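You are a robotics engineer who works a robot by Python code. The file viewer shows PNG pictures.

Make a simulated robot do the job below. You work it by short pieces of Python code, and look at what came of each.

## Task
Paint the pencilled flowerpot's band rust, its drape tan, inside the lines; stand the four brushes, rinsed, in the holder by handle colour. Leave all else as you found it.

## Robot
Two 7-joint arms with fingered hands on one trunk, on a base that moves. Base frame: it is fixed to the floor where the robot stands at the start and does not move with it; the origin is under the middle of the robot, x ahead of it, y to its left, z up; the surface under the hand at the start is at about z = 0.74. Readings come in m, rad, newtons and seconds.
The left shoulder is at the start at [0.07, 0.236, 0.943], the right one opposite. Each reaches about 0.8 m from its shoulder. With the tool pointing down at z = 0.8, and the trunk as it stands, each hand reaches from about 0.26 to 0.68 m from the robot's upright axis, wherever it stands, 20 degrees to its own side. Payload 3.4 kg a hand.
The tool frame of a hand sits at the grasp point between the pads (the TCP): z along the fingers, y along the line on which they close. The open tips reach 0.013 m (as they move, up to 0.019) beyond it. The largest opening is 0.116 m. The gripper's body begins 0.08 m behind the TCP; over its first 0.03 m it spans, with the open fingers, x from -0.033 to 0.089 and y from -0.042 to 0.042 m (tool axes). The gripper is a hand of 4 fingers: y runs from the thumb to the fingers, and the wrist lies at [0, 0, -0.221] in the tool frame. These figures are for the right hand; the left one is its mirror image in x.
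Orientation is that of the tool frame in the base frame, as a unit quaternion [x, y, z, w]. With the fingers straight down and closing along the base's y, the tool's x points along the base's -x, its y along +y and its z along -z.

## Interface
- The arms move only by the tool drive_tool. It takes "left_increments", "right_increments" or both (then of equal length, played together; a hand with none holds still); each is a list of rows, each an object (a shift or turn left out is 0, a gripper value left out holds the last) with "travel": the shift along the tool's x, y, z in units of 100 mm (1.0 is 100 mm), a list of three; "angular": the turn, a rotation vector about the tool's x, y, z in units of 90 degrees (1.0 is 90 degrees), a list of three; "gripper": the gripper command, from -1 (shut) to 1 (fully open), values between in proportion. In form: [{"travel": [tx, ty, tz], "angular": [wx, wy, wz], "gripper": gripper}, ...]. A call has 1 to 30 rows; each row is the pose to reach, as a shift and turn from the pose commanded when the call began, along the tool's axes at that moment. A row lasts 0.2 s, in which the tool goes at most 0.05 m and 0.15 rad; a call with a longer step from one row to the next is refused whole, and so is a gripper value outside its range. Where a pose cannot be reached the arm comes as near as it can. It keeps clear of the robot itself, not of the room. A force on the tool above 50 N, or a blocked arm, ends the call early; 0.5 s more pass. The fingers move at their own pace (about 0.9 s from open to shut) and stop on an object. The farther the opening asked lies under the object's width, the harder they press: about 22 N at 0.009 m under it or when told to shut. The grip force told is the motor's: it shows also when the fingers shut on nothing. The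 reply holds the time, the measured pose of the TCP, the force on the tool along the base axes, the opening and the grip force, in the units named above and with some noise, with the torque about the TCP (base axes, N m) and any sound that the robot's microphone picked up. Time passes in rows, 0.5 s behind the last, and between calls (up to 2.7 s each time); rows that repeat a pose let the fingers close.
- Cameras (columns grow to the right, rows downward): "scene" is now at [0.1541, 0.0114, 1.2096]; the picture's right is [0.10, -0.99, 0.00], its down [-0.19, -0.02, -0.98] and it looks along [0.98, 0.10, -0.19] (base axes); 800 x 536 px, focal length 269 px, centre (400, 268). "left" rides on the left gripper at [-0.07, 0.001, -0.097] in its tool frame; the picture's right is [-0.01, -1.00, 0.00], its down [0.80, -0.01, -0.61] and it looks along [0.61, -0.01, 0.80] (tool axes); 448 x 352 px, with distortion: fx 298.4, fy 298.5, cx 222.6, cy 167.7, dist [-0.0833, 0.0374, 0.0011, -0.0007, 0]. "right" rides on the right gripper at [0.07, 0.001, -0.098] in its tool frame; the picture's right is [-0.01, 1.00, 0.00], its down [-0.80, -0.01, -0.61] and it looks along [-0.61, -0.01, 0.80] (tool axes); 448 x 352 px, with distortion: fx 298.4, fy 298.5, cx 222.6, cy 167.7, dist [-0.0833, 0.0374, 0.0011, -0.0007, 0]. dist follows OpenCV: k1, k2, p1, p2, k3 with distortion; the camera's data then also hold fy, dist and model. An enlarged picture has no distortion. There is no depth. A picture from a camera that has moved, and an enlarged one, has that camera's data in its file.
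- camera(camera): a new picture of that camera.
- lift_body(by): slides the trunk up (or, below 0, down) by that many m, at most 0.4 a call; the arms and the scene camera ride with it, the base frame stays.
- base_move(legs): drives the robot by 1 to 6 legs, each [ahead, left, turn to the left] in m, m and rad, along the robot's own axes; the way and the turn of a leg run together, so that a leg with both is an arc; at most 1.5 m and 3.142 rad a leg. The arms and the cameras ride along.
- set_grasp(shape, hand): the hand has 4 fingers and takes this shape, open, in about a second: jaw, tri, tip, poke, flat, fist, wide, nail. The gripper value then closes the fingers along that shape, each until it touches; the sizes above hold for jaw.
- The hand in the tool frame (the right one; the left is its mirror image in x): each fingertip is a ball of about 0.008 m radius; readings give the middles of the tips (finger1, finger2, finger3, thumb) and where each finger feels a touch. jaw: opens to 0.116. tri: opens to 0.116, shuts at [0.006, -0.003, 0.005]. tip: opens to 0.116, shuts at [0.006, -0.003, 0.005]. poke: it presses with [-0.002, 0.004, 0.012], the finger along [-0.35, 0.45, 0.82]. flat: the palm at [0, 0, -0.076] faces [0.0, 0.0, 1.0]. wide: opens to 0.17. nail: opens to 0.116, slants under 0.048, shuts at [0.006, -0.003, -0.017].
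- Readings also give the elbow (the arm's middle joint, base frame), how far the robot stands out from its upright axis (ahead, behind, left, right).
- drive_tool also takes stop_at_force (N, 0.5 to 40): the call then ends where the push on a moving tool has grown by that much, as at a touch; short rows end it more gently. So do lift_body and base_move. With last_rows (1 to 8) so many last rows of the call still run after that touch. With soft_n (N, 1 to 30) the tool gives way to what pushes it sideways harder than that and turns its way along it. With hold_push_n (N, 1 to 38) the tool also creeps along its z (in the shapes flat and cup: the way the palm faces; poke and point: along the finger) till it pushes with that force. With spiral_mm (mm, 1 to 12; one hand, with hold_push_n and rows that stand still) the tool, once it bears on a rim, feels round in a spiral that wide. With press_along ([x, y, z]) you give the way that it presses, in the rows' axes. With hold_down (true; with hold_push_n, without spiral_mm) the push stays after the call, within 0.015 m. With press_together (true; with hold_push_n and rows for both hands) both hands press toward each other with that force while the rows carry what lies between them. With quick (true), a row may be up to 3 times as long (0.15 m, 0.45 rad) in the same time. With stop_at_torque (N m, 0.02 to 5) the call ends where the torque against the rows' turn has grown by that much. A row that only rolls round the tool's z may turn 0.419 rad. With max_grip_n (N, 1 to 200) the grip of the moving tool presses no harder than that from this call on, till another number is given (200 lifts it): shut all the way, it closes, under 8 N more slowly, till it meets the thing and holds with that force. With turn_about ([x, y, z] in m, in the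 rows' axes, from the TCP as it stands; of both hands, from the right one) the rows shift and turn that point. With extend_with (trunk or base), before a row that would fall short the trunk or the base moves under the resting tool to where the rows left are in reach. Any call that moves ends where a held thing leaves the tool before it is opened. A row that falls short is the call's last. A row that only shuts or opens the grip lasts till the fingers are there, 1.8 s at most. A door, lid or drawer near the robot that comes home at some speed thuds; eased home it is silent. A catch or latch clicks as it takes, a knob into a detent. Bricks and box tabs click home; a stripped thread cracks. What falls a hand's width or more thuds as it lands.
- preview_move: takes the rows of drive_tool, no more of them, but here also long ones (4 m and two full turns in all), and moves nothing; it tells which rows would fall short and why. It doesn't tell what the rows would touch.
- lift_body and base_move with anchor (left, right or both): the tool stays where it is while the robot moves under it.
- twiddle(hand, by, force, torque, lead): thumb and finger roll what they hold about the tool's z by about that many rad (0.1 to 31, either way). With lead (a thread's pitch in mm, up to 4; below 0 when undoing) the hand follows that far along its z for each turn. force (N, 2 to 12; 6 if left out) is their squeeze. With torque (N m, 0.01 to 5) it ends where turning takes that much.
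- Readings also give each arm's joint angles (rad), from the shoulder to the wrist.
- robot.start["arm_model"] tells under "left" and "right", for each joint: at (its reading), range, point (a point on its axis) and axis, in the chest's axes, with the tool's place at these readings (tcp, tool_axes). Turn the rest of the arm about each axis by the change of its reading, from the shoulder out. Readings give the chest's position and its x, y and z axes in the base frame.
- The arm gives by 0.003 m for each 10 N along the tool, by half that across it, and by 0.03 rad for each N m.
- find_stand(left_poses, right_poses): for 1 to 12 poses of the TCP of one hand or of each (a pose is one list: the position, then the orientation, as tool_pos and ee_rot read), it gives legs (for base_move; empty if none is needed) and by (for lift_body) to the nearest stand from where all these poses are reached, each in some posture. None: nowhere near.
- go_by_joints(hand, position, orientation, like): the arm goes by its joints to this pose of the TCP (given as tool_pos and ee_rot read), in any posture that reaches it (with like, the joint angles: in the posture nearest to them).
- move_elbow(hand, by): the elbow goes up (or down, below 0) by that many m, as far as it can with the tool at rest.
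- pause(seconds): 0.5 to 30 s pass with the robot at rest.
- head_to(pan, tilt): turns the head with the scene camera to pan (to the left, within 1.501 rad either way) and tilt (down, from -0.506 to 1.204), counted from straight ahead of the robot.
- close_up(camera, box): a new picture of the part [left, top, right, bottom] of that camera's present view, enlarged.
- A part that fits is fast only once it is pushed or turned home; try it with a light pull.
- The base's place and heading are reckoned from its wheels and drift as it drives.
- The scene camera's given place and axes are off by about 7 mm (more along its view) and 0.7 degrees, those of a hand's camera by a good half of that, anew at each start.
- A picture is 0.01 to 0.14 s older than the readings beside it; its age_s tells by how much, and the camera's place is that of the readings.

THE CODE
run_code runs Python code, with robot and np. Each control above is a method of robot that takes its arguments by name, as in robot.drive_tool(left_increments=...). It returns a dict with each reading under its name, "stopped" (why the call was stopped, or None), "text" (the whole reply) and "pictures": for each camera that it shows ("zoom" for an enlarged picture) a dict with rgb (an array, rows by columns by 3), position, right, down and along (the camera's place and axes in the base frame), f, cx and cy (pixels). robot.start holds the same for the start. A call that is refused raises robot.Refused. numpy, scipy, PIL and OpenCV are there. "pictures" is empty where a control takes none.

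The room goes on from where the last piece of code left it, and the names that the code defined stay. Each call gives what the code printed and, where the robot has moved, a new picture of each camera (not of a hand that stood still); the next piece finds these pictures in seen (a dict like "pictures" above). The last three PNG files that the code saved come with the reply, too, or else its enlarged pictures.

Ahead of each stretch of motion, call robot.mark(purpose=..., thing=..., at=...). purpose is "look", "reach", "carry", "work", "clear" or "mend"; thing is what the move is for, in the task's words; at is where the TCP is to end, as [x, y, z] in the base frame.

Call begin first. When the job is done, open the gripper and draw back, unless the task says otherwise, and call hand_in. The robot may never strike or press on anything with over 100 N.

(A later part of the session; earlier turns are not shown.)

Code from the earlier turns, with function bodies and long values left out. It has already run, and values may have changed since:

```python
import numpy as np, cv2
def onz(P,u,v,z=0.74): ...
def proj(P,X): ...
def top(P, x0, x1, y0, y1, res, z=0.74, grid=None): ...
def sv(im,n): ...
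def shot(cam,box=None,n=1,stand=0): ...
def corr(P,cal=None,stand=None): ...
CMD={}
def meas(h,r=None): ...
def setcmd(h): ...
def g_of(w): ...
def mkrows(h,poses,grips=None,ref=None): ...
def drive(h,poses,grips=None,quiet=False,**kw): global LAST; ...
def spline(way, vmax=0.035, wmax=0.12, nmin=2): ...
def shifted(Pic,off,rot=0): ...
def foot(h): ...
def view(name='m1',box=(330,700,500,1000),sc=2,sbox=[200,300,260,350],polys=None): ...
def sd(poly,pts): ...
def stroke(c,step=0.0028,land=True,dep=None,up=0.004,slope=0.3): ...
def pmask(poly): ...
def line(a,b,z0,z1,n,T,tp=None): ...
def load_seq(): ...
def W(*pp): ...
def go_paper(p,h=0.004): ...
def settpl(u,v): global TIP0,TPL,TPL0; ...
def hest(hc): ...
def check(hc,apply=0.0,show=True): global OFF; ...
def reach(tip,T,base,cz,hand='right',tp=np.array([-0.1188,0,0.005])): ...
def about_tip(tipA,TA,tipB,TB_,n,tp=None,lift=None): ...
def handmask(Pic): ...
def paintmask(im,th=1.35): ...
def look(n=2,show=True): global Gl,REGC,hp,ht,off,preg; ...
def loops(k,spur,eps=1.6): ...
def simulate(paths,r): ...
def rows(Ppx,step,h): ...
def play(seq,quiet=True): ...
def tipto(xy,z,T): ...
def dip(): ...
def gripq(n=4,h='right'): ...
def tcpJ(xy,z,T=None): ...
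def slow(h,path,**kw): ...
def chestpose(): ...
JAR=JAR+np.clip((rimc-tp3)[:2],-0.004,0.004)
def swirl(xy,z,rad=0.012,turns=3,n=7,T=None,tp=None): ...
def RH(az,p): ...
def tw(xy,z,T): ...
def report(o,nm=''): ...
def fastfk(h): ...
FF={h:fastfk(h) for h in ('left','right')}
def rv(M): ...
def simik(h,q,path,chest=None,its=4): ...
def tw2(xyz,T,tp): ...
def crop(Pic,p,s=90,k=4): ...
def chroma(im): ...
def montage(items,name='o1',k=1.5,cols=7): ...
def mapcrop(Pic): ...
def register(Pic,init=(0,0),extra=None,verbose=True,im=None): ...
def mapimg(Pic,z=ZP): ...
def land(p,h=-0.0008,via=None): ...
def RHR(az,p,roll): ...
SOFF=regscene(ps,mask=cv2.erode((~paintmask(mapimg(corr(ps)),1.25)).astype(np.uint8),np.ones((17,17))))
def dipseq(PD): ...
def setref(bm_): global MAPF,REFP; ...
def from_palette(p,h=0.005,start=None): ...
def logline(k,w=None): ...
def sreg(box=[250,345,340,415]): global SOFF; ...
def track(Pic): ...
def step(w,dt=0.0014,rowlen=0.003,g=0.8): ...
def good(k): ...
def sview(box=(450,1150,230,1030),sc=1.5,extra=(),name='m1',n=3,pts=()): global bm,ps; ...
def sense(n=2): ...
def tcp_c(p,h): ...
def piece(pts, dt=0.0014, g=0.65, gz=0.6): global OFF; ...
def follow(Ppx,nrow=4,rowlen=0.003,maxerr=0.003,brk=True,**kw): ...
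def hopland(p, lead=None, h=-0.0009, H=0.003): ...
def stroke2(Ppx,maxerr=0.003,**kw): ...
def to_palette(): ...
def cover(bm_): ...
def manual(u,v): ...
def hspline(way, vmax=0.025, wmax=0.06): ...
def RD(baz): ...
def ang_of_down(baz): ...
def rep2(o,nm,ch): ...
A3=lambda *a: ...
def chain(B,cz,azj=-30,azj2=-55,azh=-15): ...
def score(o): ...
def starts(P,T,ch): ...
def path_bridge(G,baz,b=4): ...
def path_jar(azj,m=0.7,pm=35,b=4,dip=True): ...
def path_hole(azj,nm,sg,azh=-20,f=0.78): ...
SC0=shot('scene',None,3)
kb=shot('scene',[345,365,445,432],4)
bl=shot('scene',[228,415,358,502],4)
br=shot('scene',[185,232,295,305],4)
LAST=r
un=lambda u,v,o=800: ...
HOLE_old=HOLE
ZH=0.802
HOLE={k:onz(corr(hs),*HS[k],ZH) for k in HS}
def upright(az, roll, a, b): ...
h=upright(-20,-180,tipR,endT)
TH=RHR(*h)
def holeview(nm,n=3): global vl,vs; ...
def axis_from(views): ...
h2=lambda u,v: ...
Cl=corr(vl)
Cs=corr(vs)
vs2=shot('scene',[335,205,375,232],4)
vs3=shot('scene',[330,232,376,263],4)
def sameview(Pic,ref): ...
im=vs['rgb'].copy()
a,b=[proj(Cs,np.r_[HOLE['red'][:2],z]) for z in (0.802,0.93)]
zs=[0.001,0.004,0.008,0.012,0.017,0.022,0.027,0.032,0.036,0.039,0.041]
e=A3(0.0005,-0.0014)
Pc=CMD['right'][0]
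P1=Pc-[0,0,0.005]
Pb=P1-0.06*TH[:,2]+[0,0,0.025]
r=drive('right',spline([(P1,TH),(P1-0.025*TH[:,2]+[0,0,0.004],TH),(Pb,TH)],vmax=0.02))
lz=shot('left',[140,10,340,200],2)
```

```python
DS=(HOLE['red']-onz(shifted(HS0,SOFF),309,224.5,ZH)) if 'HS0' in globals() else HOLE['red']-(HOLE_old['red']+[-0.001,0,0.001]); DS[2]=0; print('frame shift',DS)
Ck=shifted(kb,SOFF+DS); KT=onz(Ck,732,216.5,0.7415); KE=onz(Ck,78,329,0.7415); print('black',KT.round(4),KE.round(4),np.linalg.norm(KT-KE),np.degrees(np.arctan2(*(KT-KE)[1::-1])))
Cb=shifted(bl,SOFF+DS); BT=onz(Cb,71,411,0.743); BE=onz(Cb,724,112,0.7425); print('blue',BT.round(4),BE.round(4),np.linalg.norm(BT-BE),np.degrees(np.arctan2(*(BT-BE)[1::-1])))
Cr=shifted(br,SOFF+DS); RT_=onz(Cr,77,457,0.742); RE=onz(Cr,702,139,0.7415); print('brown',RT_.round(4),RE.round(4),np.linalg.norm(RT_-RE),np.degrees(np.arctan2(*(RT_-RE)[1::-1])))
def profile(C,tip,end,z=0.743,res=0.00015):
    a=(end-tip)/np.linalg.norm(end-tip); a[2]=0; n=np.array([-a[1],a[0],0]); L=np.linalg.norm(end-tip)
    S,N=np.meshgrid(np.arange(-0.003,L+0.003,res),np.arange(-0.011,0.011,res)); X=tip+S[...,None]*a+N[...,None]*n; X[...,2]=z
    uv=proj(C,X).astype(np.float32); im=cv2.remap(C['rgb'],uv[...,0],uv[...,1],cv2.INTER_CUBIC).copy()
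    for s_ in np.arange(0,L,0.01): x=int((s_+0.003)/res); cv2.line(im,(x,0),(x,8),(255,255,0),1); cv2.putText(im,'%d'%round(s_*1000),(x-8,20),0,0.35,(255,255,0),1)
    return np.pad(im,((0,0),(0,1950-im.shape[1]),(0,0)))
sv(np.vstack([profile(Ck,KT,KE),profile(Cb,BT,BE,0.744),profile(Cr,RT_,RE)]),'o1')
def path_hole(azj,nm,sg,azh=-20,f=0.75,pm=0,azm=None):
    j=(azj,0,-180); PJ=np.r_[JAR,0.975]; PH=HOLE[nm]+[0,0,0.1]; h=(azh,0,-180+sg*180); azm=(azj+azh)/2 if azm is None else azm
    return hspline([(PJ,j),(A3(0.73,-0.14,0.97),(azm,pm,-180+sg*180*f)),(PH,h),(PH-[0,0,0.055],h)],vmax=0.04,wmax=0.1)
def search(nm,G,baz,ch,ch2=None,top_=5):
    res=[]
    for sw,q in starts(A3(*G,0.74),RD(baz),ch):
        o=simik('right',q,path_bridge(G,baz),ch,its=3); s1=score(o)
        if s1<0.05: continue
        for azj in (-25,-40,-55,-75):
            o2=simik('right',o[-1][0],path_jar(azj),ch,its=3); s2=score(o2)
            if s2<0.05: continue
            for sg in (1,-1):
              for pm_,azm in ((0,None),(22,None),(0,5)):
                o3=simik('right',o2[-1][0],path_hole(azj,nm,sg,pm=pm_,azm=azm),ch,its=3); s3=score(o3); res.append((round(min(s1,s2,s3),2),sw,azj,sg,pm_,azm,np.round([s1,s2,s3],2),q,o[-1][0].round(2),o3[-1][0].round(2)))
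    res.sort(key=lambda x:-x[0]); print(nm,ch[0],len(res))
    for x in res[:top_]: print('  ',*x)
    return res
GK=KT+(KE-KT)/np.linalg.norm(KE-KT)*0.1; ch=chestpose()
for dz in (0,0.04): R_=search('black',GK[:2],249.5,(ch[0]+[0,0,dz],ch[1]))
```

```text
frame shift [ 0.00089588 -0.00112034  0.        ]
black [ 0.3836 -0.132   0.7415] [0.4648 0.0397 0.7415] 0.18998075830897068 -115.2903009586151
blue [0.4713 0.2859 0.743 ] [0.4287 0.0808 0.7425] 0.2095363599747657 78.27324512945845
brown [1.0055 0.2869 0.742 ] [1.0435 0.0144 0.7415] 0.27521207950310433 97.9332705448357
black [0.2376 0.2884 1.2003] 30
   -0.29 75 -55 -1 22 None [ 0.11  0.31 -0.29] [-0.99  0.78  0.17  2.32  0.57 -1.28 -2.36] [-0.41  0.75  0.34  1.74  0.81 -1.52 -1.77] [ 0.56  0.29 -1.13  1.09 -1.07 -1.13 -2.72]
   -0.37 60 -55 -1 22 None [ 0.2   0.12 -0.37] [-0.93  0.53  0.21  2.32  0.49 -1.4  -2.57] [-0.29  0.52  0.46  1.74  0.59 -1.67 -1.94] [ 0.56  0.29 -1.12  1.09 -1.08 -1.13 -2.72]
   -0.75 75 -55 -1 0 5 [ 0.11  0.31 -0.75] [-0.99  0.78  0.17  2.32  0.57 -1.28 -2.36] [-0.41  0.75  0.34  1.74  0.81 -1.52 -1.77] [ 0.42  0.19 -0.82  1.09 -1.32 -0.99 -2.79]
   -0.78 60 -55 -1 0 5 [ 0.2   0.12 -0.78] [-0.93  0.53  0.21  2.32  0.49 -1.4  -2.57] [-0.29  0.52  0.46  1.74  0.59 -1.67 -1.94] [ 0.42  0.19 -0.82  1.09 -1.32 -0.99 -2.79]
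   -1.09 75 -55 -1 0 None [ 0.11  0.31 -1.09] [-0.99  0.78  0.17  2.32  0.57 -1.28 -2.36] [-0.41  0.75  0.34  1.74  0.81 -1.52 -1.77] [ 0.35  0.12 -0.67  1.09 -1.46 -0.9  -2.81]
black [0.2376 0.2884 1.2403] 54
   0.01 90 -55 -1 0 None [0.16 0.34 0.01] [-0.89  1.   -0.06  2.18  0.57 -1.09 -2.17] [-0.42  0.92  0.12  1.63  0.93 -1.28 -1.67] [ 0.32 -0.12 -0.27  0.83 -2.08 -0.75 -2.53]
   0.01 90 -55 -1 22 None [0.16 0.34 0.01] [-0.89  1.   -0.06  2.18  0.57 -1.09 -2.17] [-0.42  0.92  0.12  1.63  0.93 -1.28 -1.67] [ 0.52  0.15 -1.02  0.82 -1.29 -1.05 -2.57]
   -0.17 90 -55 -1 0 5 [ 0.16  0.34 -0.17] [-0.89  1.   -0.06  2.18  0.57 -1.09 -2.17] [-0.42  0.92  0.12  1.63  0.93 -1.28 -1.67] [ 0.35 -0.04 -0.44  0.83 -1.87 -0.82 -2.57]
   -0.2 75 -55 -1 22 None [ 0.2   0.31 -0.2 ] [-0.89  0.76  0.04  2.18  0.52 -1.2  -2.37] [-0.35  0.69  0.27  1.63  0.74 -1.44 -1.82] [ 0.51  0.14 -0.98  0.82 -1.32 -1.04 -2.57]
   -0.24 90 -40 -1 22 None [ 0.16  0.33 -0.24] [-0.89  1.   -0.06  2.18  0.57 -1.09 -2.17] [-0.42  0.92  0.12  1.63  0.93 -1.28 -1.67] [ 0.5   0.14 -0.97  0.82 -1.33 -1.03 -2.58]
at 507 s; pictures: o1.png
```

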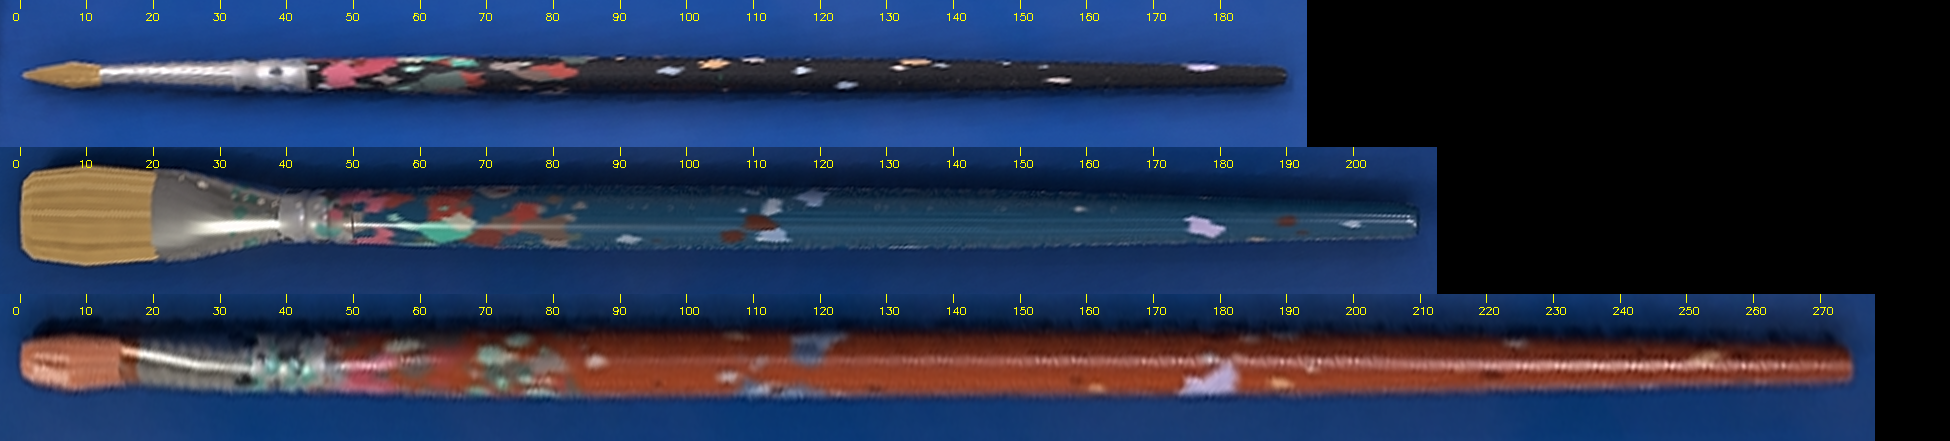

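```python
def path_bridge(G,baz,ro,b=4,GB=(0.55,-0.2)): 
    a=(baz-180,90,ro); b=(b,90,ro)
    return hspline([(A3(*G,0.74),a),(A3(*G,0.765),a),(A3(*GB,0.78),b),(A3(*GB,0.756),b)],vmax=0.04,wmax=0.1)
def path_jar(azj,ro,m=0.7,pm=35,b=4,dip=True):
    b=(b,90,ro); j=(azj,0,ro); PJ=np.r_[JAR,0.975]
    return hspline([(A3(0.55,-0.2,0.756),b),(A3(0.55,-0.21,0.80),b),(A3(0.57,-0.33,0.94),(b[0]+(azj-b[0])*m,pm,ro)),(PJ,j)]+([(PJ-[0,0,0.09],j),(PJ,j)] if dip else []),vmax=0.04,wmax=0.1)
def path_hole(azj,ro,nm,sg,azh=-20,f=0.75,pm=0,azm=None):
    j=(azj,0,ro); PJ=np.r_[JAR,0.975]; PH=HOLE[nm]+[0,0,0.1]; h=(azh,0,ro+sg*180); azm=(azj+azh)/2 if azm is None else azm
    return hspline([(PJ,j),(A3(0.73,-0.14,0.97),(azm,pm,ro+sg*180*f)),(PH,h),(PH-[0,0,0.055],h)],vmax=0.04,wmax=0.1)
def search(nm,G,baz,ro,ch,top_=4):
    res=[]
    for sw,q in starts(A3(*G,0.74),RHR(baz-180,90,ro),ch):
        o=simik('right',q,path_bridge(G,baz,ro),ch,its=3); s1=score(o)
        if s1<0.05: continue
        for azj in (-25,-40,-55,-75):
            o2=simik('right',o[-1][0],path_jar(azj,ro),ch,its=3); s2=score(o2)
            if s2<0.05: continue
            for sg in (1,-1):
              for pm_,azm in ((0,None),(22,None),(0,5)):
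                o3=simik('right',o2[-1][0],path_hole(azj,ro,nm,sg,pm=pm_,azm=azm),ch,its=3); s3=score(o3); res.append((round(min(s1,s2,s3),2),sw,azj,sg,pm_,azm,np.round([s1,s2,s3],2),q,o[-1][0].round(2),o2[-1][0].round(2),o3[-1][0].round(2)))
    res.sort(key=lambda x:-x[0]); print(nm,'ro',ro,ch[0],len(res))
    for x in res[:top_]: print('  ',*x)
    return res
GBl=BT+(BE-BT)/np.linalg.norm(BE-BT)*0.105
for dz in (0,0.04):
    R_=search('black',GK[:2],244.7,0,(ch[0]+[0,0,dz],ch[1]))
    for ro in (0,-180): R_=search('blue',GBl[:2],78.3,ro,(ch[0]+[0,0,dz],ch[1]),3)
```

```text
black ro 0 [0.2376 0.2884 1.2003] 30
   0.14 60 -55 -1 22 None [0.19 0.14 0.35] [-0.93  0.53  0.21  2.32  0.49 -1.4   0.66] [-0.3   0.54  0.44  1.74  0.61 -1.66  1.22] [-0.04  0.1   1.05  1.74  0.38 -0.25  1.29] [ 0.45  0.22 -0.89  1.09 -1.27 -1.02  0.36]
   0.11 75 -25 -1 22 None [0.11 0.22 0.24] [-0.99  0.78  0.17  2.32  0.57 -1.28  0.86] [-0.42  0.77  0.33  1.74  0.83 -1.51  1.39] [-0.11  0.33  1.24  1.47  1.6  -0.8   0.24] [ 0.31  0.07 -0.56  1.09 -1.56 -0.84  0.33]
   0.11 75 -55 -1 0 None [0.11 0.33 0.2 ] [-0.99  0.78  0.17  2.32  0.57 -1.28  0.86] [-0.42  0.77  0.33  1.74  0.83 -1.51  1.39] [-0.11  0.14  1.    1.74  0.17 -0.23  1.57] [ 0.27 -0.01 -0.42  1.09 -1.72 -0.76  0.34]
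   0.11 75 -55 -1 22 None [0.11 0.33 0.37] [-0.99  0.78  0.17  2.32  0.57 -1.28  0.86] [-0.42  0.77  0.33  1.74  0.83 -1.51  1.39] [-0.11  0.14  1.    1.74  0.17 -0.23  1.57] [ 0.51  0.26 -1.02  1.09 -1.16 -1.08  0.39]
blue ro 0 [0.2376 0.2884 1.2003] 0
blue ro -180 [0.2376 0.2884 1.2003] 24
   0.14 15 -40 1 0 None [0.15 0.14 0.4 ] [-0.22  0.51 -0.84  2.22  0.16 -1.69  1.16] [-0.35  1.58 -0.4   1.74  1.43 -0.84 -1.42] [ 0.26  1.83 -1.41  1.66  2.3   1.14 -1.71] [ 0.53  0.78 -1.29  1.44  2.19  1.17  0.6 ]
   0.14 15 -40 1 0 5 [0.15 0.14 0.4 ] [-0.22  0.51 -0.84  2.22  0.16 -1.69  1.16] [-0.35  1.58 -0.4   1.74  1.43 -0.84 -1.42] [ 0.26  1.83 -1.41  1.66  2.3   1.14 -1.71] [ 0.44  0.76 -1.16  1.44  2.13  1.12  0.56]
   0.12 0 -75 -1 22 None [0.15 0.12 0.13] [-0.4   0.33 -0.67  2.22 -0.   -1.71  0.94] [-0.68  1.36  0.1   1.74  1.27 -1.03 -1.47] [-0.24  0.41  0.61  1.7  -0.96 -0.82 -0.2 ] [ 0.33  0.72 -0.99  1.44 -1.1  -1.05 -2.63]
black ro 0 [0.2376 0.2884 1.2403] 60
   0.22 60 -55 -1 22 None [0.25 0.22 0.32] [-0.87  0.52  0.13  2.18  0.44 -1.3   0.64] [-0.27  0.5   0.4   1.63  0.56 -1.55  1.18] [-0.08  0.11  1.01  1.63  0.46 -0.11  1.24] [ 0.44  0.09 -0.78  0.82 -1.51 -0.96  0.55]
   0.2 75 -55 -1 22 None [0.2  0.31 0.37] [-0.89  0.76  0.04  2.18  0.52 -1.2   0.85] [-0.36  0.71  0.26  1.63  0.76 -1.43  1.34] [-0.11  0.13  0.99  1.63  0.22 -0.1   1.51] [ 0.49  0.13 -0.92  0.82 -1.37 -1.01  0.56]
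   0.15 90 -40 -1 22 None [0.15 0.32 0.35] [-0.89  1.   -0.06  2.18  0.57 -1.09  1.06] [-0.42  0.95  0.1   1.63  0.95 -1.26  1.48] [-0.61  0.54  0.74  1.54  1.1   0.17  1.26] [ 0.46  0.1  -0.83  0.82 -1.46 -0.98  0.55]
   0.15 90 -55 -1 22 None [0.15 0.34 0.4 ] [-0.89  1.   -0.06  2.18  0.57 -1.09  1.06] [-0.42  0.95  0.1   1.63  0.95 -1.26  1.48] [-0.13  0.15  0.97  1.63  0.   -0.1   1.76] [ 0.53  0.15 -1.03  0.82 -1.28 -1.05  0.57]
blue ro 0 [0.2376 0.2884 1.2403] 0
blue ro -180 [0.2376 0.2884 1.2403] 12
   0.22 45 -25 1 0 None [0.24 0.22 0.4 ] [ 0.3   0.71 -1.39  2.09  0.42 -1.44  1.57] [ 0.58  1.47 -1.38  1.63  1.39 -0.78 -1.42] [ 0.86  1.69 -2.06  1.35  1.85  1.11 -1.4 ] [ 0.82  0.68 -1.82  1.24  2.39  1.32  0.86]
   0.22 45 -25 1 0 5 [0.24 0.22 0.4 ] [ 0.3   0.71 -1.39  2.09  0.42 -1.44  1.57] [ 0.58  1.47 -1.38  1.63  1.39 -0.78 -1.42] [ 0.86  1.69 -2.06  1.35  1.85  1.11 -1.4 ] [ 0.76  0.69 -1.72  1.24  2.34  1.29  0.83]
   0.15 15 -40 1 0 None [0.29 0.15 0.4 ] [-0.22  0.5  -0.85  2.09  0.15 -1.56  1.15] [-0.13  1.41 -0.59  1.63  1.31 -0.88 -1.45] [-0.05  1.71 -1.18  1.54  2.31  1.2  -1.67] [ 0.36  0.63 -1.05  1.24  1.96  1.05  0.66]
at 507 s; pictures: none, as the robot has not moved
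```

```python
KO=A3(0.003,0.002,0)   # scene frame minus the right arm's own frame
bazK=244.7; TK_=RHR(bazK-180,90,0); HK=np.r_[GK[:2],0.785]-KO; q0=np.array(LAST['right_joint angles']); ch=chestpose()
def jcheck(q0,q1,h='right',n=11,ch=None):
    cp,cR=ch or chestpose(); sx=1 if h=='right' else -1
    for s_ in np.linspace(0,1,n):
        p,t,pts,_=FF[h](q0+(q1-q0)*s_); p=cR@p+cp; t=cR@t
        ex=np.array([p+t@A3(*e) for e in ((sx*0.089,0,-0.1),(0.03,0.074,0.01),(-0.03,0.074,0.01),(0.03,-0.074,0.01),(-0.03,-0.074,0.01))])
        print('%.1f'%s_,p.round(3),'cam',ex[0].round(2),'low %.3f'%ex[:,2].min(),'wrist',(cR@pts[5]+cp).round(2),'elb',(cR@pts[3]+cp).round(2))
S_=starts(HK,TK_,ch); 
for sw,q in S_: print(sw,q)
qh=(dict(S_)[60]+dict(S_)[75])/2; qh=simik('right',qh,[(HK,TK_)]*2,ch)[-1][0]; print(qh.round(2)); jcheck(q0,qh)
Pc=CMD['right'][0]; h0=h
for mid in ((0,45,-110),(20,45,-90),(10,60,-70),(30,30,-60)):
    p=hspline([(Pc,h0),(A3(0.64,0.0,0.89),mid),(HK,(bazK-180,90,0))],vmax=0.04,wmax=0.125); rep2(simik('right',q0,p,ch),str(mid),ch)
```

```text
Traceback (most recent call last):
  File "code229", line 11, in <module>
    qh=(dict(S_)[60]+dict(S_)[75])/2; qh=simik('right',qh,[(HK,TK_)]*2,ch)[-1][0]; print(qh.round(2)); jcheck(q0,qh)
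        ~~~~~~~~^^^^
KeyError: 60
at 507 s; pictures: none, as the robot has not moved
```

```python
ch2=(ch[0]+[0,0,0.07],ch[1]); R_=search('black',GK[:2],244.7,0,ch2,6)
S_=starts(HK,TK_,ch2)
for sw,q in S_: print(sw,q)
Pc=CMD['right'][0]+[0,0,0.07]; h0=h
for mid in ((0,45,-110),(20,45,-90),(10,60,-70),(30,30,-60),(-10,20,-90)):
    p=hspline([(Pc,h0),(A3(0.64,0.0,0.92),mid),(HK,(bazK-180,90,0))],vmax=0.04,wmax=0.125); rep2(simik('right',q0,p,ch2),str(mid),ch2)
jcheck(q0,dict(S_)[60],ch=ch2)
```

```text
black ro 0 [0.2376 0.2884 1.2703] 78
   0.16 120 -25 1 0 None [0.3  0.19 0.16] [-0.01  1.37 -1.16  2.07 -2.58  0.8  -1.63] [ 0.18  1.36 -0.96  1.52 -1.82  0.8  -1.46] [ 0.83  1.57 -2.13  1.23 -1.22 -1.19 -1.36] [ 0.76  0.05 -1.74  0.5  -0.74 -1.18  0.87]
   0.16 120 -25 1 0 5 [0.3  0.19 0.16] [-0.01  1.37 -1.16  2.07 -2.58  0.8  -1.63] [ 0.18  1.36 -0.96  1.52 -1.82  0.8  -1.46] [ 0.83  1.57 -2.13  1.23 -1.22 -1.19 -1.36] [ 0.75  0.05 -1.71  0.5  -0.76 -1.17  0.87]
   0.15 120 -25 1 22 None [0.3  0.19 0.15] [-0.01  1.37 -1.16  2.07 -2.58  0.8  -1.63] [ 0.18  1.36 -0.96  1.52 -1.82  0.8  -1.46] [ 0.83  1.57 -2.13  1.23 -1.22 -1.19 -1.36] [ 0.77  0.04 -1.77  0.5  -0.71 -1.18  0.88]
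   0.14 90 -55 -1 22 None [0.28 0.28 0.14] [-0.78  0.98 -0.2   2.07  0.54 -1.03  1.05] [-0.35  0.9   0.02  1.52  0.92 -1.21  1.45] [-0.11  0.14  0.96  1.52  0.   -0.    1.74] [ 0.57  0.01 -0.99  0.5  -1.44 -1.02  0.78]
   0.12 75 -55 -1 22 None [0.27 0.26 0.12] [-0.82  0.74 -0.05  2.07  0.49 -1.14  0.84] [-0.31  0.68  0.21  1.52  0.72 -1.36  1.3 ] [-0.11  0.14  0.96  1.52  0.26 -0.    1.48] [ 0.54 -0.01 -0.87  0.5  -1.56 -1.    0.78]
   0.11 120 -25 -1 0 5 [0.4  0.19 0.11] [-0.01  1.37 -1.16  2.07  0.57 -0.8   1.51] [ 0.18  1.36 -0.96  1.52  1.32 -0.8   1.68] [ 0.82  1.57 -2.12  1.23  1.92  1.19  1.78] [ 0.79  0.04 -1.85  0.5   2.51  1.2  -2.25]
15 [-0.69 -0.2   0.43  2.24  0.13 -1.54 -0.02]
30 [-0.78  0.03  0.33  2.24  0.25 -1.5   0.2 ]
45 [-0.85  0.27  0.25  2.24 -2.78  1.43 -2.72]
45 [-0.85  0.27  0.25  2.24  0.36 -1.43  0.42]
60 [-0.9   0.51  0.17  2.24 -2.68  1.34 -2.51]
60 [-0.9   0.51  0.17  2.24  0.46 -1.34  0.63]
75 [-0.95  0.75  0.1   2.24 -2.61  1.23 -2.31]
75 [-0.95  0.75  0.1   2.24  0.54 -1.23  0.83]
90 [-0.97  0.99  0.03  2.24 -2.55  1.11 -2.1 ]
90 [-0.97  0.99  0.03  2.24  0.59 -1.11  1.04]
105 [-0.96  1.24 -0.07  2.24 -2.52  0.98 -1.89]
105 [-0.96  1.24 -0.07  2.24  0.62 -0.98  1.25]
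120 [-0.65  1.48 -0.48  2.24 -2.53  0.85 -1.66]
120 [-0.65  1.48 -0.48  2.24  0.61 -0.85  1.48]
(0, 45, -110)  n 33 step 0.17 margin 0.10(j4) q4 1.63..2.42 err 0.0000 elbz 1.00 end [-0.87  0.38  0.21  2.24  0.41 -1.39  0.52] [ 0.13 -0.05  1.09]
(20, 45, -90)  n 33 step 0.16 margin 0.09(j1) q4 1.63..2.31 err 0.0000 elbz 1.00 end [-0.97  0.99  0.03  2.24  0.59 -1.11  1.04] [ 0.2  -0.18  1.16]
(10, 60, -70)  n 33 step 0.15 margin 0.19(j4) q4 1.62..2.32 err 0.0000 elbz 1.00 end [-0.79  0.06  0.32  2.24  0.26 -1.49  0.23] [0.13 0.03 1.06]
(30, 30, -60)  n 34 step 1.29 margin 0.03(j4) q4 1.61..2.48 err 0.6944 elbz 1.00 end [-0.68 -0.24  0.45  2.26 -2.83  1.54  2.97] [0.16 0.1  1.05]
(-10, 20, -90) n 34 step 0.89 margin 0.03(j4) q4 1.61..2.48 err 0.4802 elbz 1.00 end [-0.93  0.68  0.12  2.24  0.52 -1.26  0.78] [ 0.15 -0.12  1.12]
0.0 [0.797 0.068 0.939] cam [0.7  0.1  0.85] low 0.852 wrist [0.59 0.14 0.94] elb [0.32 0.01 1.  ]
0.1 [0.767 0.023 0.901] cam [0.67 0.09 0.83] low 0.832 wrist [0.57 0.12 0.94] elb [0.3 0.  1. ]
0.2 [ 0.732 -0.015  0.866] cam [0.64 0.07 0.82] low 0.814 wrist [0.55 0.1  0.94] elb [ 0.27 -0.01  1.  ]
0.3 [ 0.692 -0.044  0.834] cam [0.61 0.06 0.81] low 0.778 wrist [0.54 0.07 0.94] elb [ 0.25 -0.02  1.01]
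0.4 [ 0.65  -0.066  0.808] cam [0.59 0.05 0.81] low 0.751 wrist [0.52 0.05 0.94] elb [ 0.23 -0.03  1.02]
0.5 [ 0.608 -0.079  0.788] cam [0.56 0.04 0.81] low 0.733 wrist [0.5  0.03 0.95] elb [ 0.21 -0.04  1.03]
0.6 [ 0.567 -0.084  0.774] cam [0.54 0.04 0.82] low 0.725 wrist [0.48 0.01 0.96] elb [ 0.19 -0.05  1.04]
0.7 [ 0.527 -0.082  0.767] cam [0.52 0.04 0.83] low 0.725 wrist [ 0.47 -0.01  0.97] elb [ 0.18 -0.06  1.05]
0.8 [ 0.49  -0.074  0.767] cam [0.5  0.03 0.85] low 0.734 wrist [ 0.45 -0.02  0.98] elb [ 0.16 -0.07  1.07]
0.9 [ 0.456 -0.061  0.773] cam [0.48 0.03 0.86] low 0.751 wrist [ 0.44 -0.03  0.99] elb [ 0.15 -0.08  1.08]
1.0 [ 0.424 -0.043  0.786] cam [0.46 0.04 0.89] low 0.776 wrist [ 0.42 -0.04  1.01] elb [ 0.14 -0.09  1.1 ]
at 507 s; pictures: none, as the robot has not moved
```

```python
HK[2]=0.772; best=None
for azm in (5,10,15,20):
  for pm_ in (45,50):
    mid=(azm,pm_,-100); p=hspline([(Pc,h0),(A3(0.63,0.0,0.91),mid),(HK+[0.02,0.004,0.035],(bazK-186,85,-8)),(HK,(bazK-180,90,0))],vmax=0.045,wmax=0.14); o=simik('right',q0,p,ch2); rep2(o,str(mid),ch2)
    sc=score(o)-abs(o[-1][0][1]-0.72)
    if best is None or sc>best[0]: best=(sc,mid,len(p))
print(best)
```

```text
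(5, 45, -100)  n 30 step 0.17 margin 0.13(j4) q4 1.63..2.39 err 0.0000 elbz 1.00 end [-0.89  0.57  0.12  2.19  0.47 -1.28  0.68] [ 0.14 -0.1   1.1 ]
(5, 50, -100)  n 30 step 0.19 margin 0.13(j4) q4 1.64..2.39 err 0.0000 elbz 1.00 end [-0.85  0.35  0.2   2.19  0.39 -1.36  0.49] [ 0.13 -0.05  1.08]
(10, 45, -100) n 30 step 0.18 margin 0.15(j4) q4 1.63..2.36 err 0.0000 elbz 1.00 end [-0.91  0.71  0.08  2.19  0.51 -1.22  0.8 ] [ 0.16 -0.13  1.12]
(10, 50, -100) n 30 step 0.20 margin 0.15(j4) q4 1.64..2.36 err 0.0000 elbz 1.00 end [-0.88  0.48  0.15  2.19  0.44 -1.32  0.61] [ 0.14 -0.08  1.09]
(15, 45, -100) n 30 step 0.19 margin 0.10(j1) q4 1.63..2.34 err 0.0000 elbz 1.00 end [-0.92  0.85  0.02  2.19  0.55 -1.15  0.92] [ 0.18 -0.15  1.14]
(15, 50, -100) n 30 step 0.21 margin 0.17(j4) q4 1.64..2.34 err 0.0000 elbz 1.00 end [-0.9   0.62  0.11  2.19  0.48 -1.26  0.73] [ 0.15 -0.11  1.11]
(20, 45, -100) n 30 step 0.19 margin 0.03(j1) q4 1.64..2.32 err 0.0054 elbz 1.00 end [-0.92  0.96 -0.02  2.19  0.57 -1.1   1.02] [ 0.2  -0.17  1.15]
(20, 50, -100) n 30 step 0.22 margin 0.16(j1) q4 1.64..2.33 err 0.0000 elbz 1.00 end [-0.91  0.77  0.05  2.19  0.53 -1.19  0.86] [ 0.17 -0.14  1.13]
(np.float64(0.11150406734058088), (10, 45, -100), 30)
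at 507 s; pictures: none, as the robot has not moved
```

```python
robot.mark(purpose='reach',thing='the black brush',at=[float(HK[0]),float(HK[1]),0.737])
r=robot.lift_body(by=0.07); LAST=r; setcmd('left'); setcmd('right'); print(r['chest position'],r['stopped'])
r=robot.set_grasp(shape='nail',hand='right'); LAST=r
p=hspline([(CMD['right'][0],h0),(A3(0.63,0.0,0.91),(10,45,-100)),(HK+[0.02,0.004,0.035],(bazK-186,85,-8)),(HK,(bazK-180,90,0))],vmax=0.045,wmax=0.14)
pv=robot.preview_move(right_increments=mkrows('right',p[:30]))['text']; print(len(p),pv[:300])
if pv.startswith('every row') and len(p)<=30:
    r=drive('right',p,g_of(0.017),max_grip_n=5); print(r['right_fingertips'])
    b1=shot('right',[150,170,310,296],2); b2=shot('right',[150,0,310,126],2)
    sv(cv2.resize(np.hstack([b1['rgb'],b2['rgb']]),None,fx=2,fy=2,interpolation=cv2.INTER_CUBIC),'o1')
```

```text
[0.2373, 0.2887, 1.268] None
30 every row is in reach
right fingertips at the last pose, as now bent (base frame): [[0.49, -0.053, 0.768], [0.473, -0.087, 0.768], [0.357, -0.032, 0.768], [0.373, 0.002, 0.768]]
t 516.4 stop None pos [ 0.4214 -0.0431  0.7719] F [-0.2, -0.1, 0.0] M [0.03, -0.03, 0.03] w 0.0174 gf 0.1 q [-0.92, 0.681, 0.087, 2.201, 0.494, -1.227, 0.784] elb [0.154, -0.1192, 1.1206]
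   err mm [-1.9  0.5 -0.1] mrad [-4.4 -0.5 -0.4]
[[0.0186, 0.0157, -0.0161], [-0.0188, 0.0157, -0.0176], [-0.0198, -0.016, -0.0171], [0.019, -0.0166, -0.0177]]
at 516 s; pictures: scene, right, left, o1.png
```

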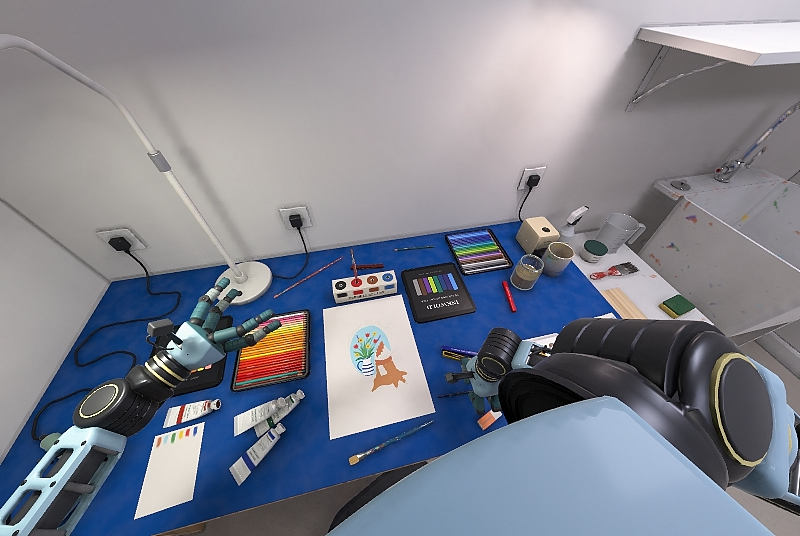

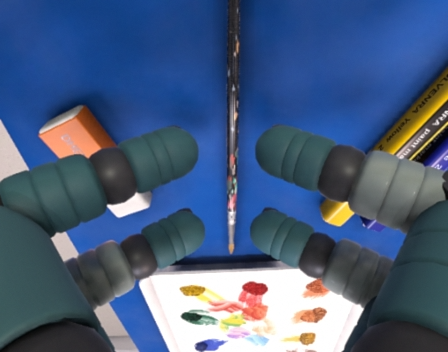

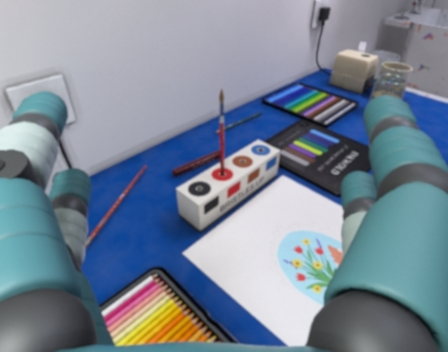

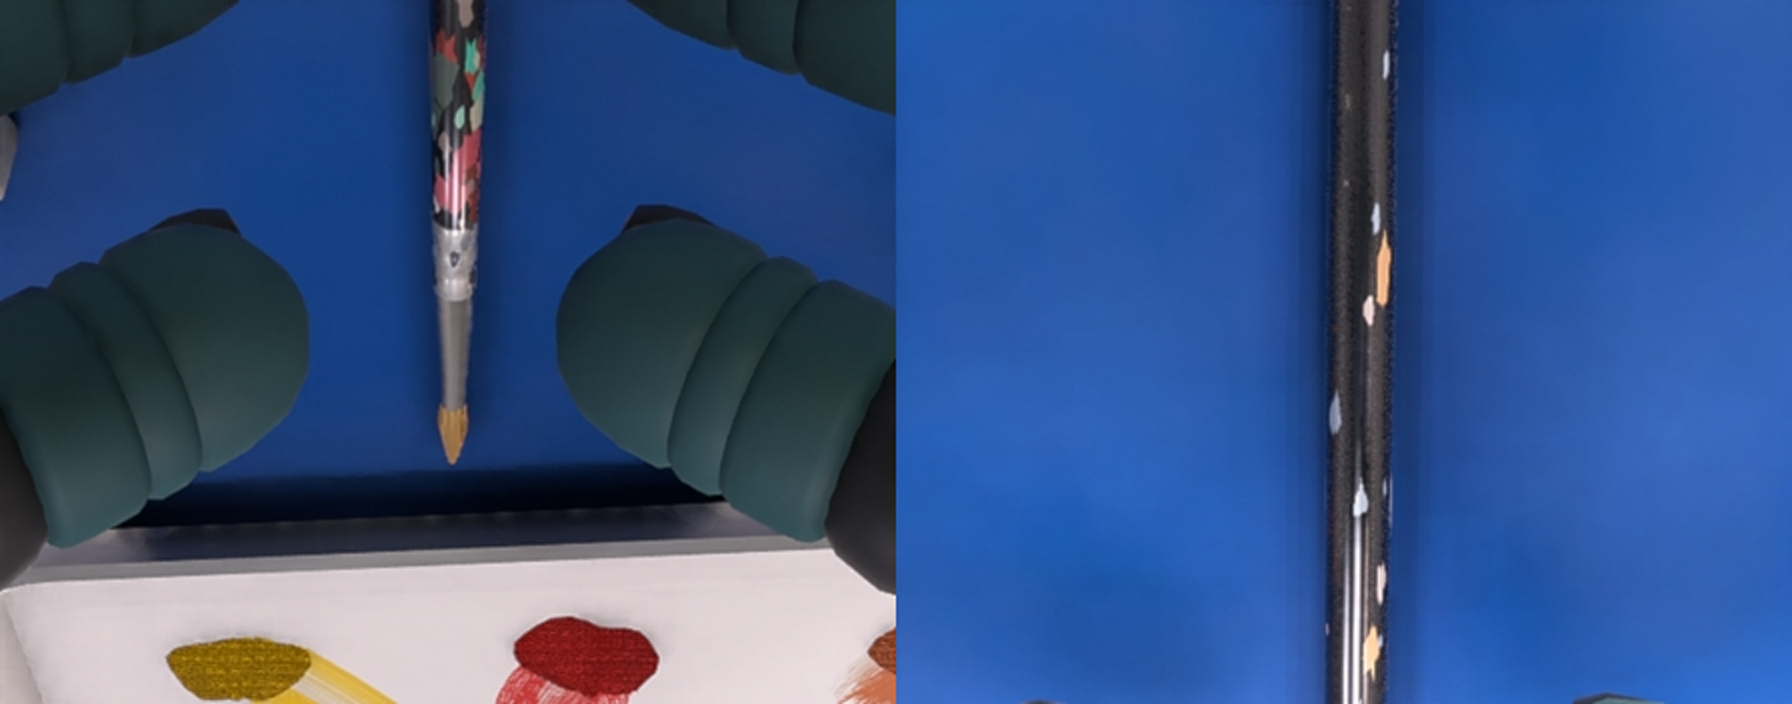

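```python
P,T=meas('right')
pts=[onz(corr(b1),*h2(452,464),0.7418),onz(corr(b1),*h2(459,20),0.7421),onz(corr(b2),*h2(1358.5-896,690),0.7421),onz(corr(b2),*h2(1366-896,20),0.742)]
L=np.array([T.T@(x-P) for x in pts]); print(L.round(4)); cf=np.polyfit(L[:,0],L[:,1],1); print(cf, np.degrees(cf[0]))
print('tip kin',pts[0].round(4),'scene',KT.round(4),(KT-pts[0]).round(4), 'cmd-meas',(CMD['right'][0]-P).round(4))
```

```text
[[-0.0995  0.0023  0.0305]
 [-0.0291  0.0022  0.0299]
 [ 0.0012  0.0022  0.0298]
 [ 0.0529  0.0019  0.0297]]
[-0.00234604  0.00213118] -0.13441828084053947
tip kin [ 0.381  -0.1342  0.7418] scene [ 0.3836 -0.132   0.7415] [ 0.0027  0.0021 -0.0003] cmd-meas [ 0.0019 -0.0005  0.0001]
at 516 s; pictures: none, as the robot has not moved
```

```python
Pc,Tc=CMD['right']; tgt=P+T[:,1]*0.0023+(Pc-P)*0.5; tgt[2]=0.7395
r=drive('right',[(np.r_[Pc[:2]+(tgt-Pc)[:2]*min(1,s_*1.6),Pc[2]+(tgt-Pc)[2]*s_],Tc) for s_ in (0.1,0.35,0.62,0.85,0.96,1)])
Pc,Tc=CMD['right']; r=drive('right',[(Pc,Tc)]*5,None,hold_push_n=3); print(r['right_fingertips'],r.get('right_touch'))
def nshots(): return [shot('right',[185,115,275,185]),shot('right',[185,190,275,260]),shot('right',[187,270,267,333])]
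N0=nshots(); sv(np.hstack([g['rgb'] for g in N0]),'o1')
```

```text
t 518.0 stop None pos [ 0.4235 -0.0426  0.7402] F [0.6, 0.3, 0.1] M [-0.02, -0.01, 0.02] w 0.0174 gf 0.1 q [-0.836, 0.654, 0.007, 2.075, 0.463, -1.171, 0.761] elb [0.1638, -0.1169, 1.1045]
   err mm [-1.   1.7  0.7] mrad [-3.8  2.3 -0.4]
t 519.4 stop None pos [ 0.4251 -0.0431  0.7362] F [0.3, 0.3, -1.0] M [-0.03, -0.01, -0.02] w 0.0174 gf 0.1 q [-0.826, 0.651, -0.002, 2.058, 0.459, -1.162, 0.757] elb [0.1626, -0.1133, 1.1019]
   err mm [ 0.6  1.2 -3.3] mrad [-4.4 -0.5 -0.4]
[[0.0186, 0.0157, -0.0161], [-0.0188, 0.0157, -0.0176], [-0.0198, -0.016, -0.0171], [0.019, -0.0166, -0.0177]] None
at 519 s; pictures: scene, right, o1.png
```

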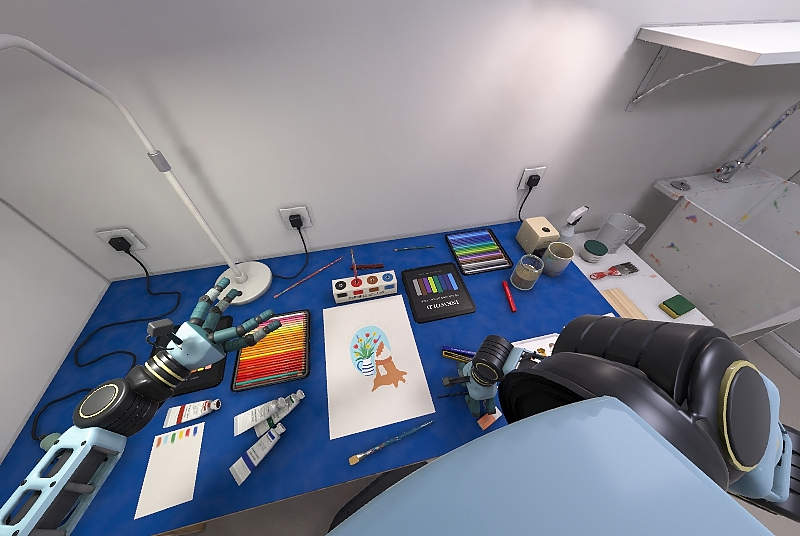

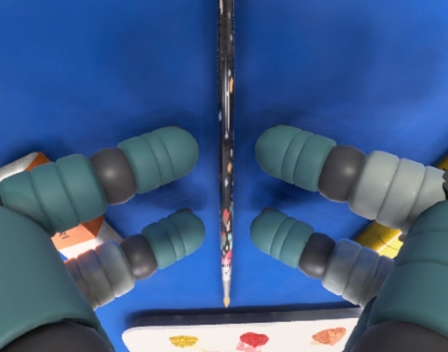

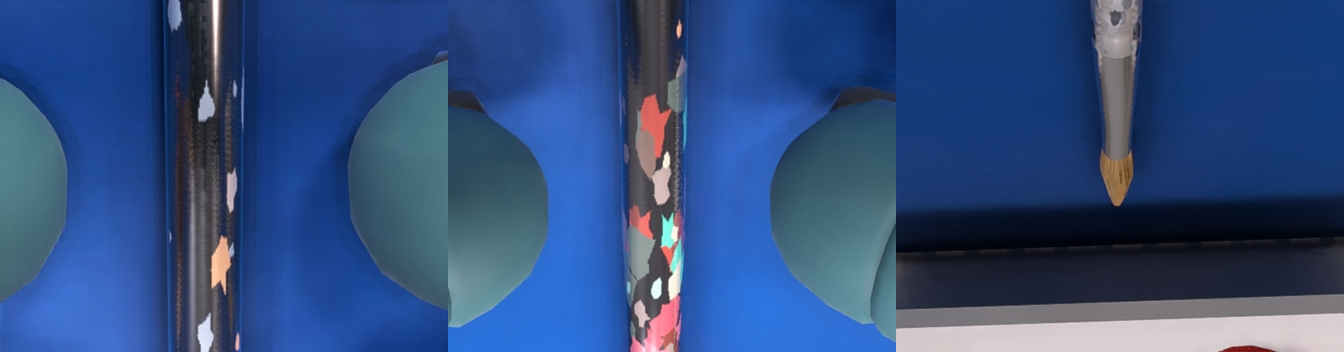

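```python
Pc,Tc=CMD['right']; Tc=TK_
r=drive('right',[(Pc,Tc)]*8,[None]*5+[-1]*3,hold_push_n=3,max_grip_n=5); print(r['right_fingertips'],r.get('right_touch'),r.get('right_mean force'))
N1=nshots(); sv(np.hstack([g['rgb'] for g in N1]),'o1')
```

```text
t 521.7 stop None pos [ 0.4245 -0.0435  0.7323] F [0.4, -1.3, 4.4] M [0.02, -0.01, 0.0] w 0.0 gf 5.2 q [-0.815, 0.646, -0.01, 2.042, 0.454, -1.154, 0.754] elb [0.1665, -0.1135, 1.1003]
   err mm [-0.6 -0.4 -3.9] mrad [-4.4 -0.5 -0.4]
[[0.0189, 0.0054, -0.018], [-0.0187, 0.006, -0.0184], [-0.0194, -0.0055, -0.0184], [0.0187, -0.0062, -0.018]] [[0.0189, 0.002, -0.0108], [-0.018, 0.0017, -0.0108], [-0.0196, -0.0037, -0.011], [0.0178, -0.0033, -0.0111]] [-0.01, -0.15, 0.84]
at 522 s; pictures: scene, right, o1.png
```

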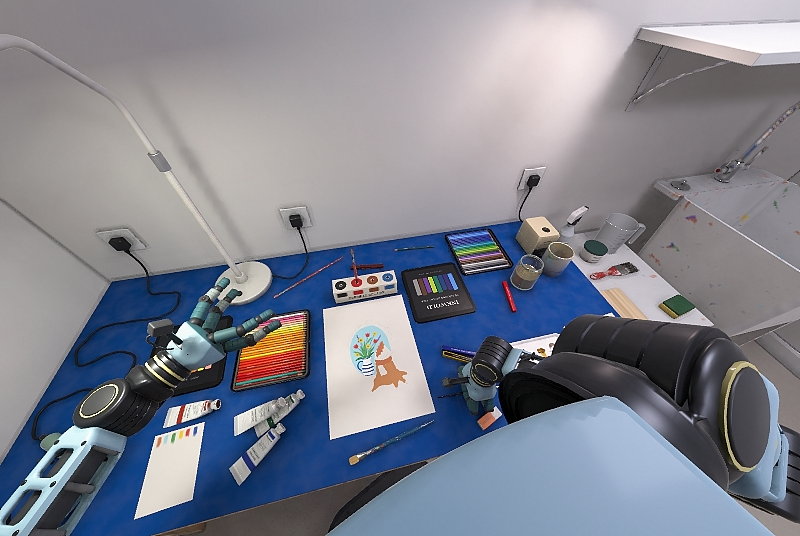

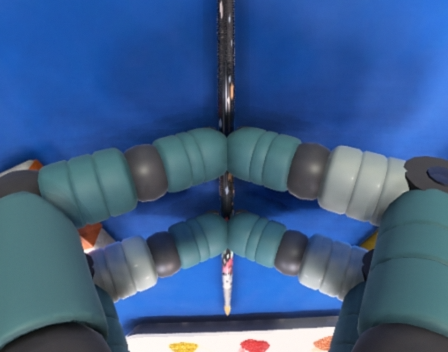

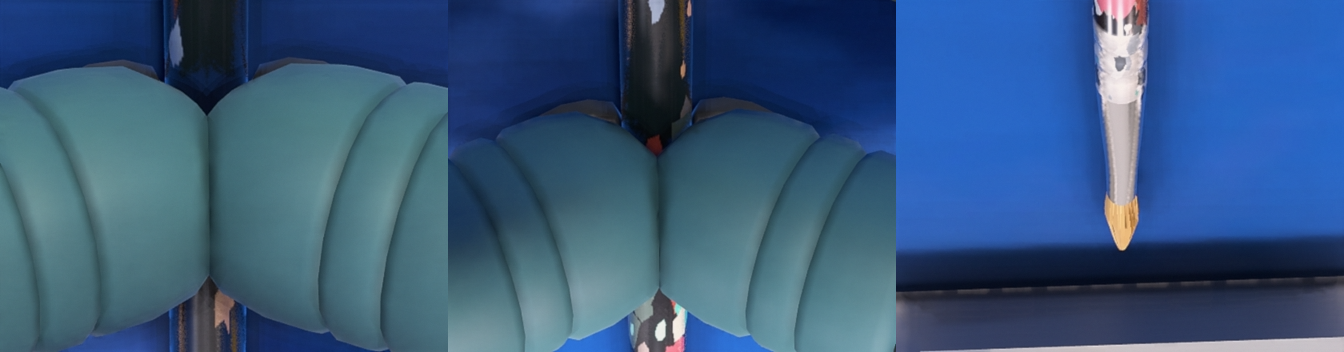

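```python
Pc,Tc=CMD['right']; Tc=TK_
robot.mark(purpose='carry',thing='black brush onto the rim and tin, to take it in the fingers',at=[0.54,-0.202,0.743])
r=drive('right',[(Pc+[0,0,z],Tc) for z in (0.002,0.007,0.014,0.021,0.026)]); print(r['right_fingertips'],r.get('right_touch'))
N2=nshots(); sv(np.vstack([np.hstack([g['rgb'] for g in N]) for N in (N1,N2)]),'o1')
C=shifted(SC0,SOFF+DS-KO); im=top(C,0.38,0.68,-0.33,-0.03,0.0003,0.751,grid=0.02).copy()
tp=lambda x,y:(int((-0.03-y)/0.0003),int((0.68-x)/0.0003))
cv2.line(im,tp(0.4375,-0.210),tp(0.627,-0.1965),(255,255,0),1); sv(im,'o2')
```

```text
t 523.7 stop None pos [ 0.4238 -0.0442  0.7572] F [0.2, 0.3, 0.0] M [0.01, -0.03, -0.03] w 0.0 gf 4.7 q [-0.874, 0.674, 0.056, 2.131, 0.504, -1.197, 0.759] elb [0.1609, -0.119, 1.1132]
   err mm [-0.7 -0.7 -1.1] mrad [10.  -0.8 -0.4]
[[0.0189, 0.0054, -0.018], [-0.0187, 0.006, -0.0184], [-0.0194, -0.0055, -0.0184], [0.0187, -0.0062, -0.018]] [[0.0191, 0.0023, -0.0098], [-0.0177, 0.0028, -0.0104], [-0.0202, -0.0028, -0.0108], [0.0177, -0.0018, -0.0106]]
at 524 s; pictures: scene, right, o1.png, o2.png
```

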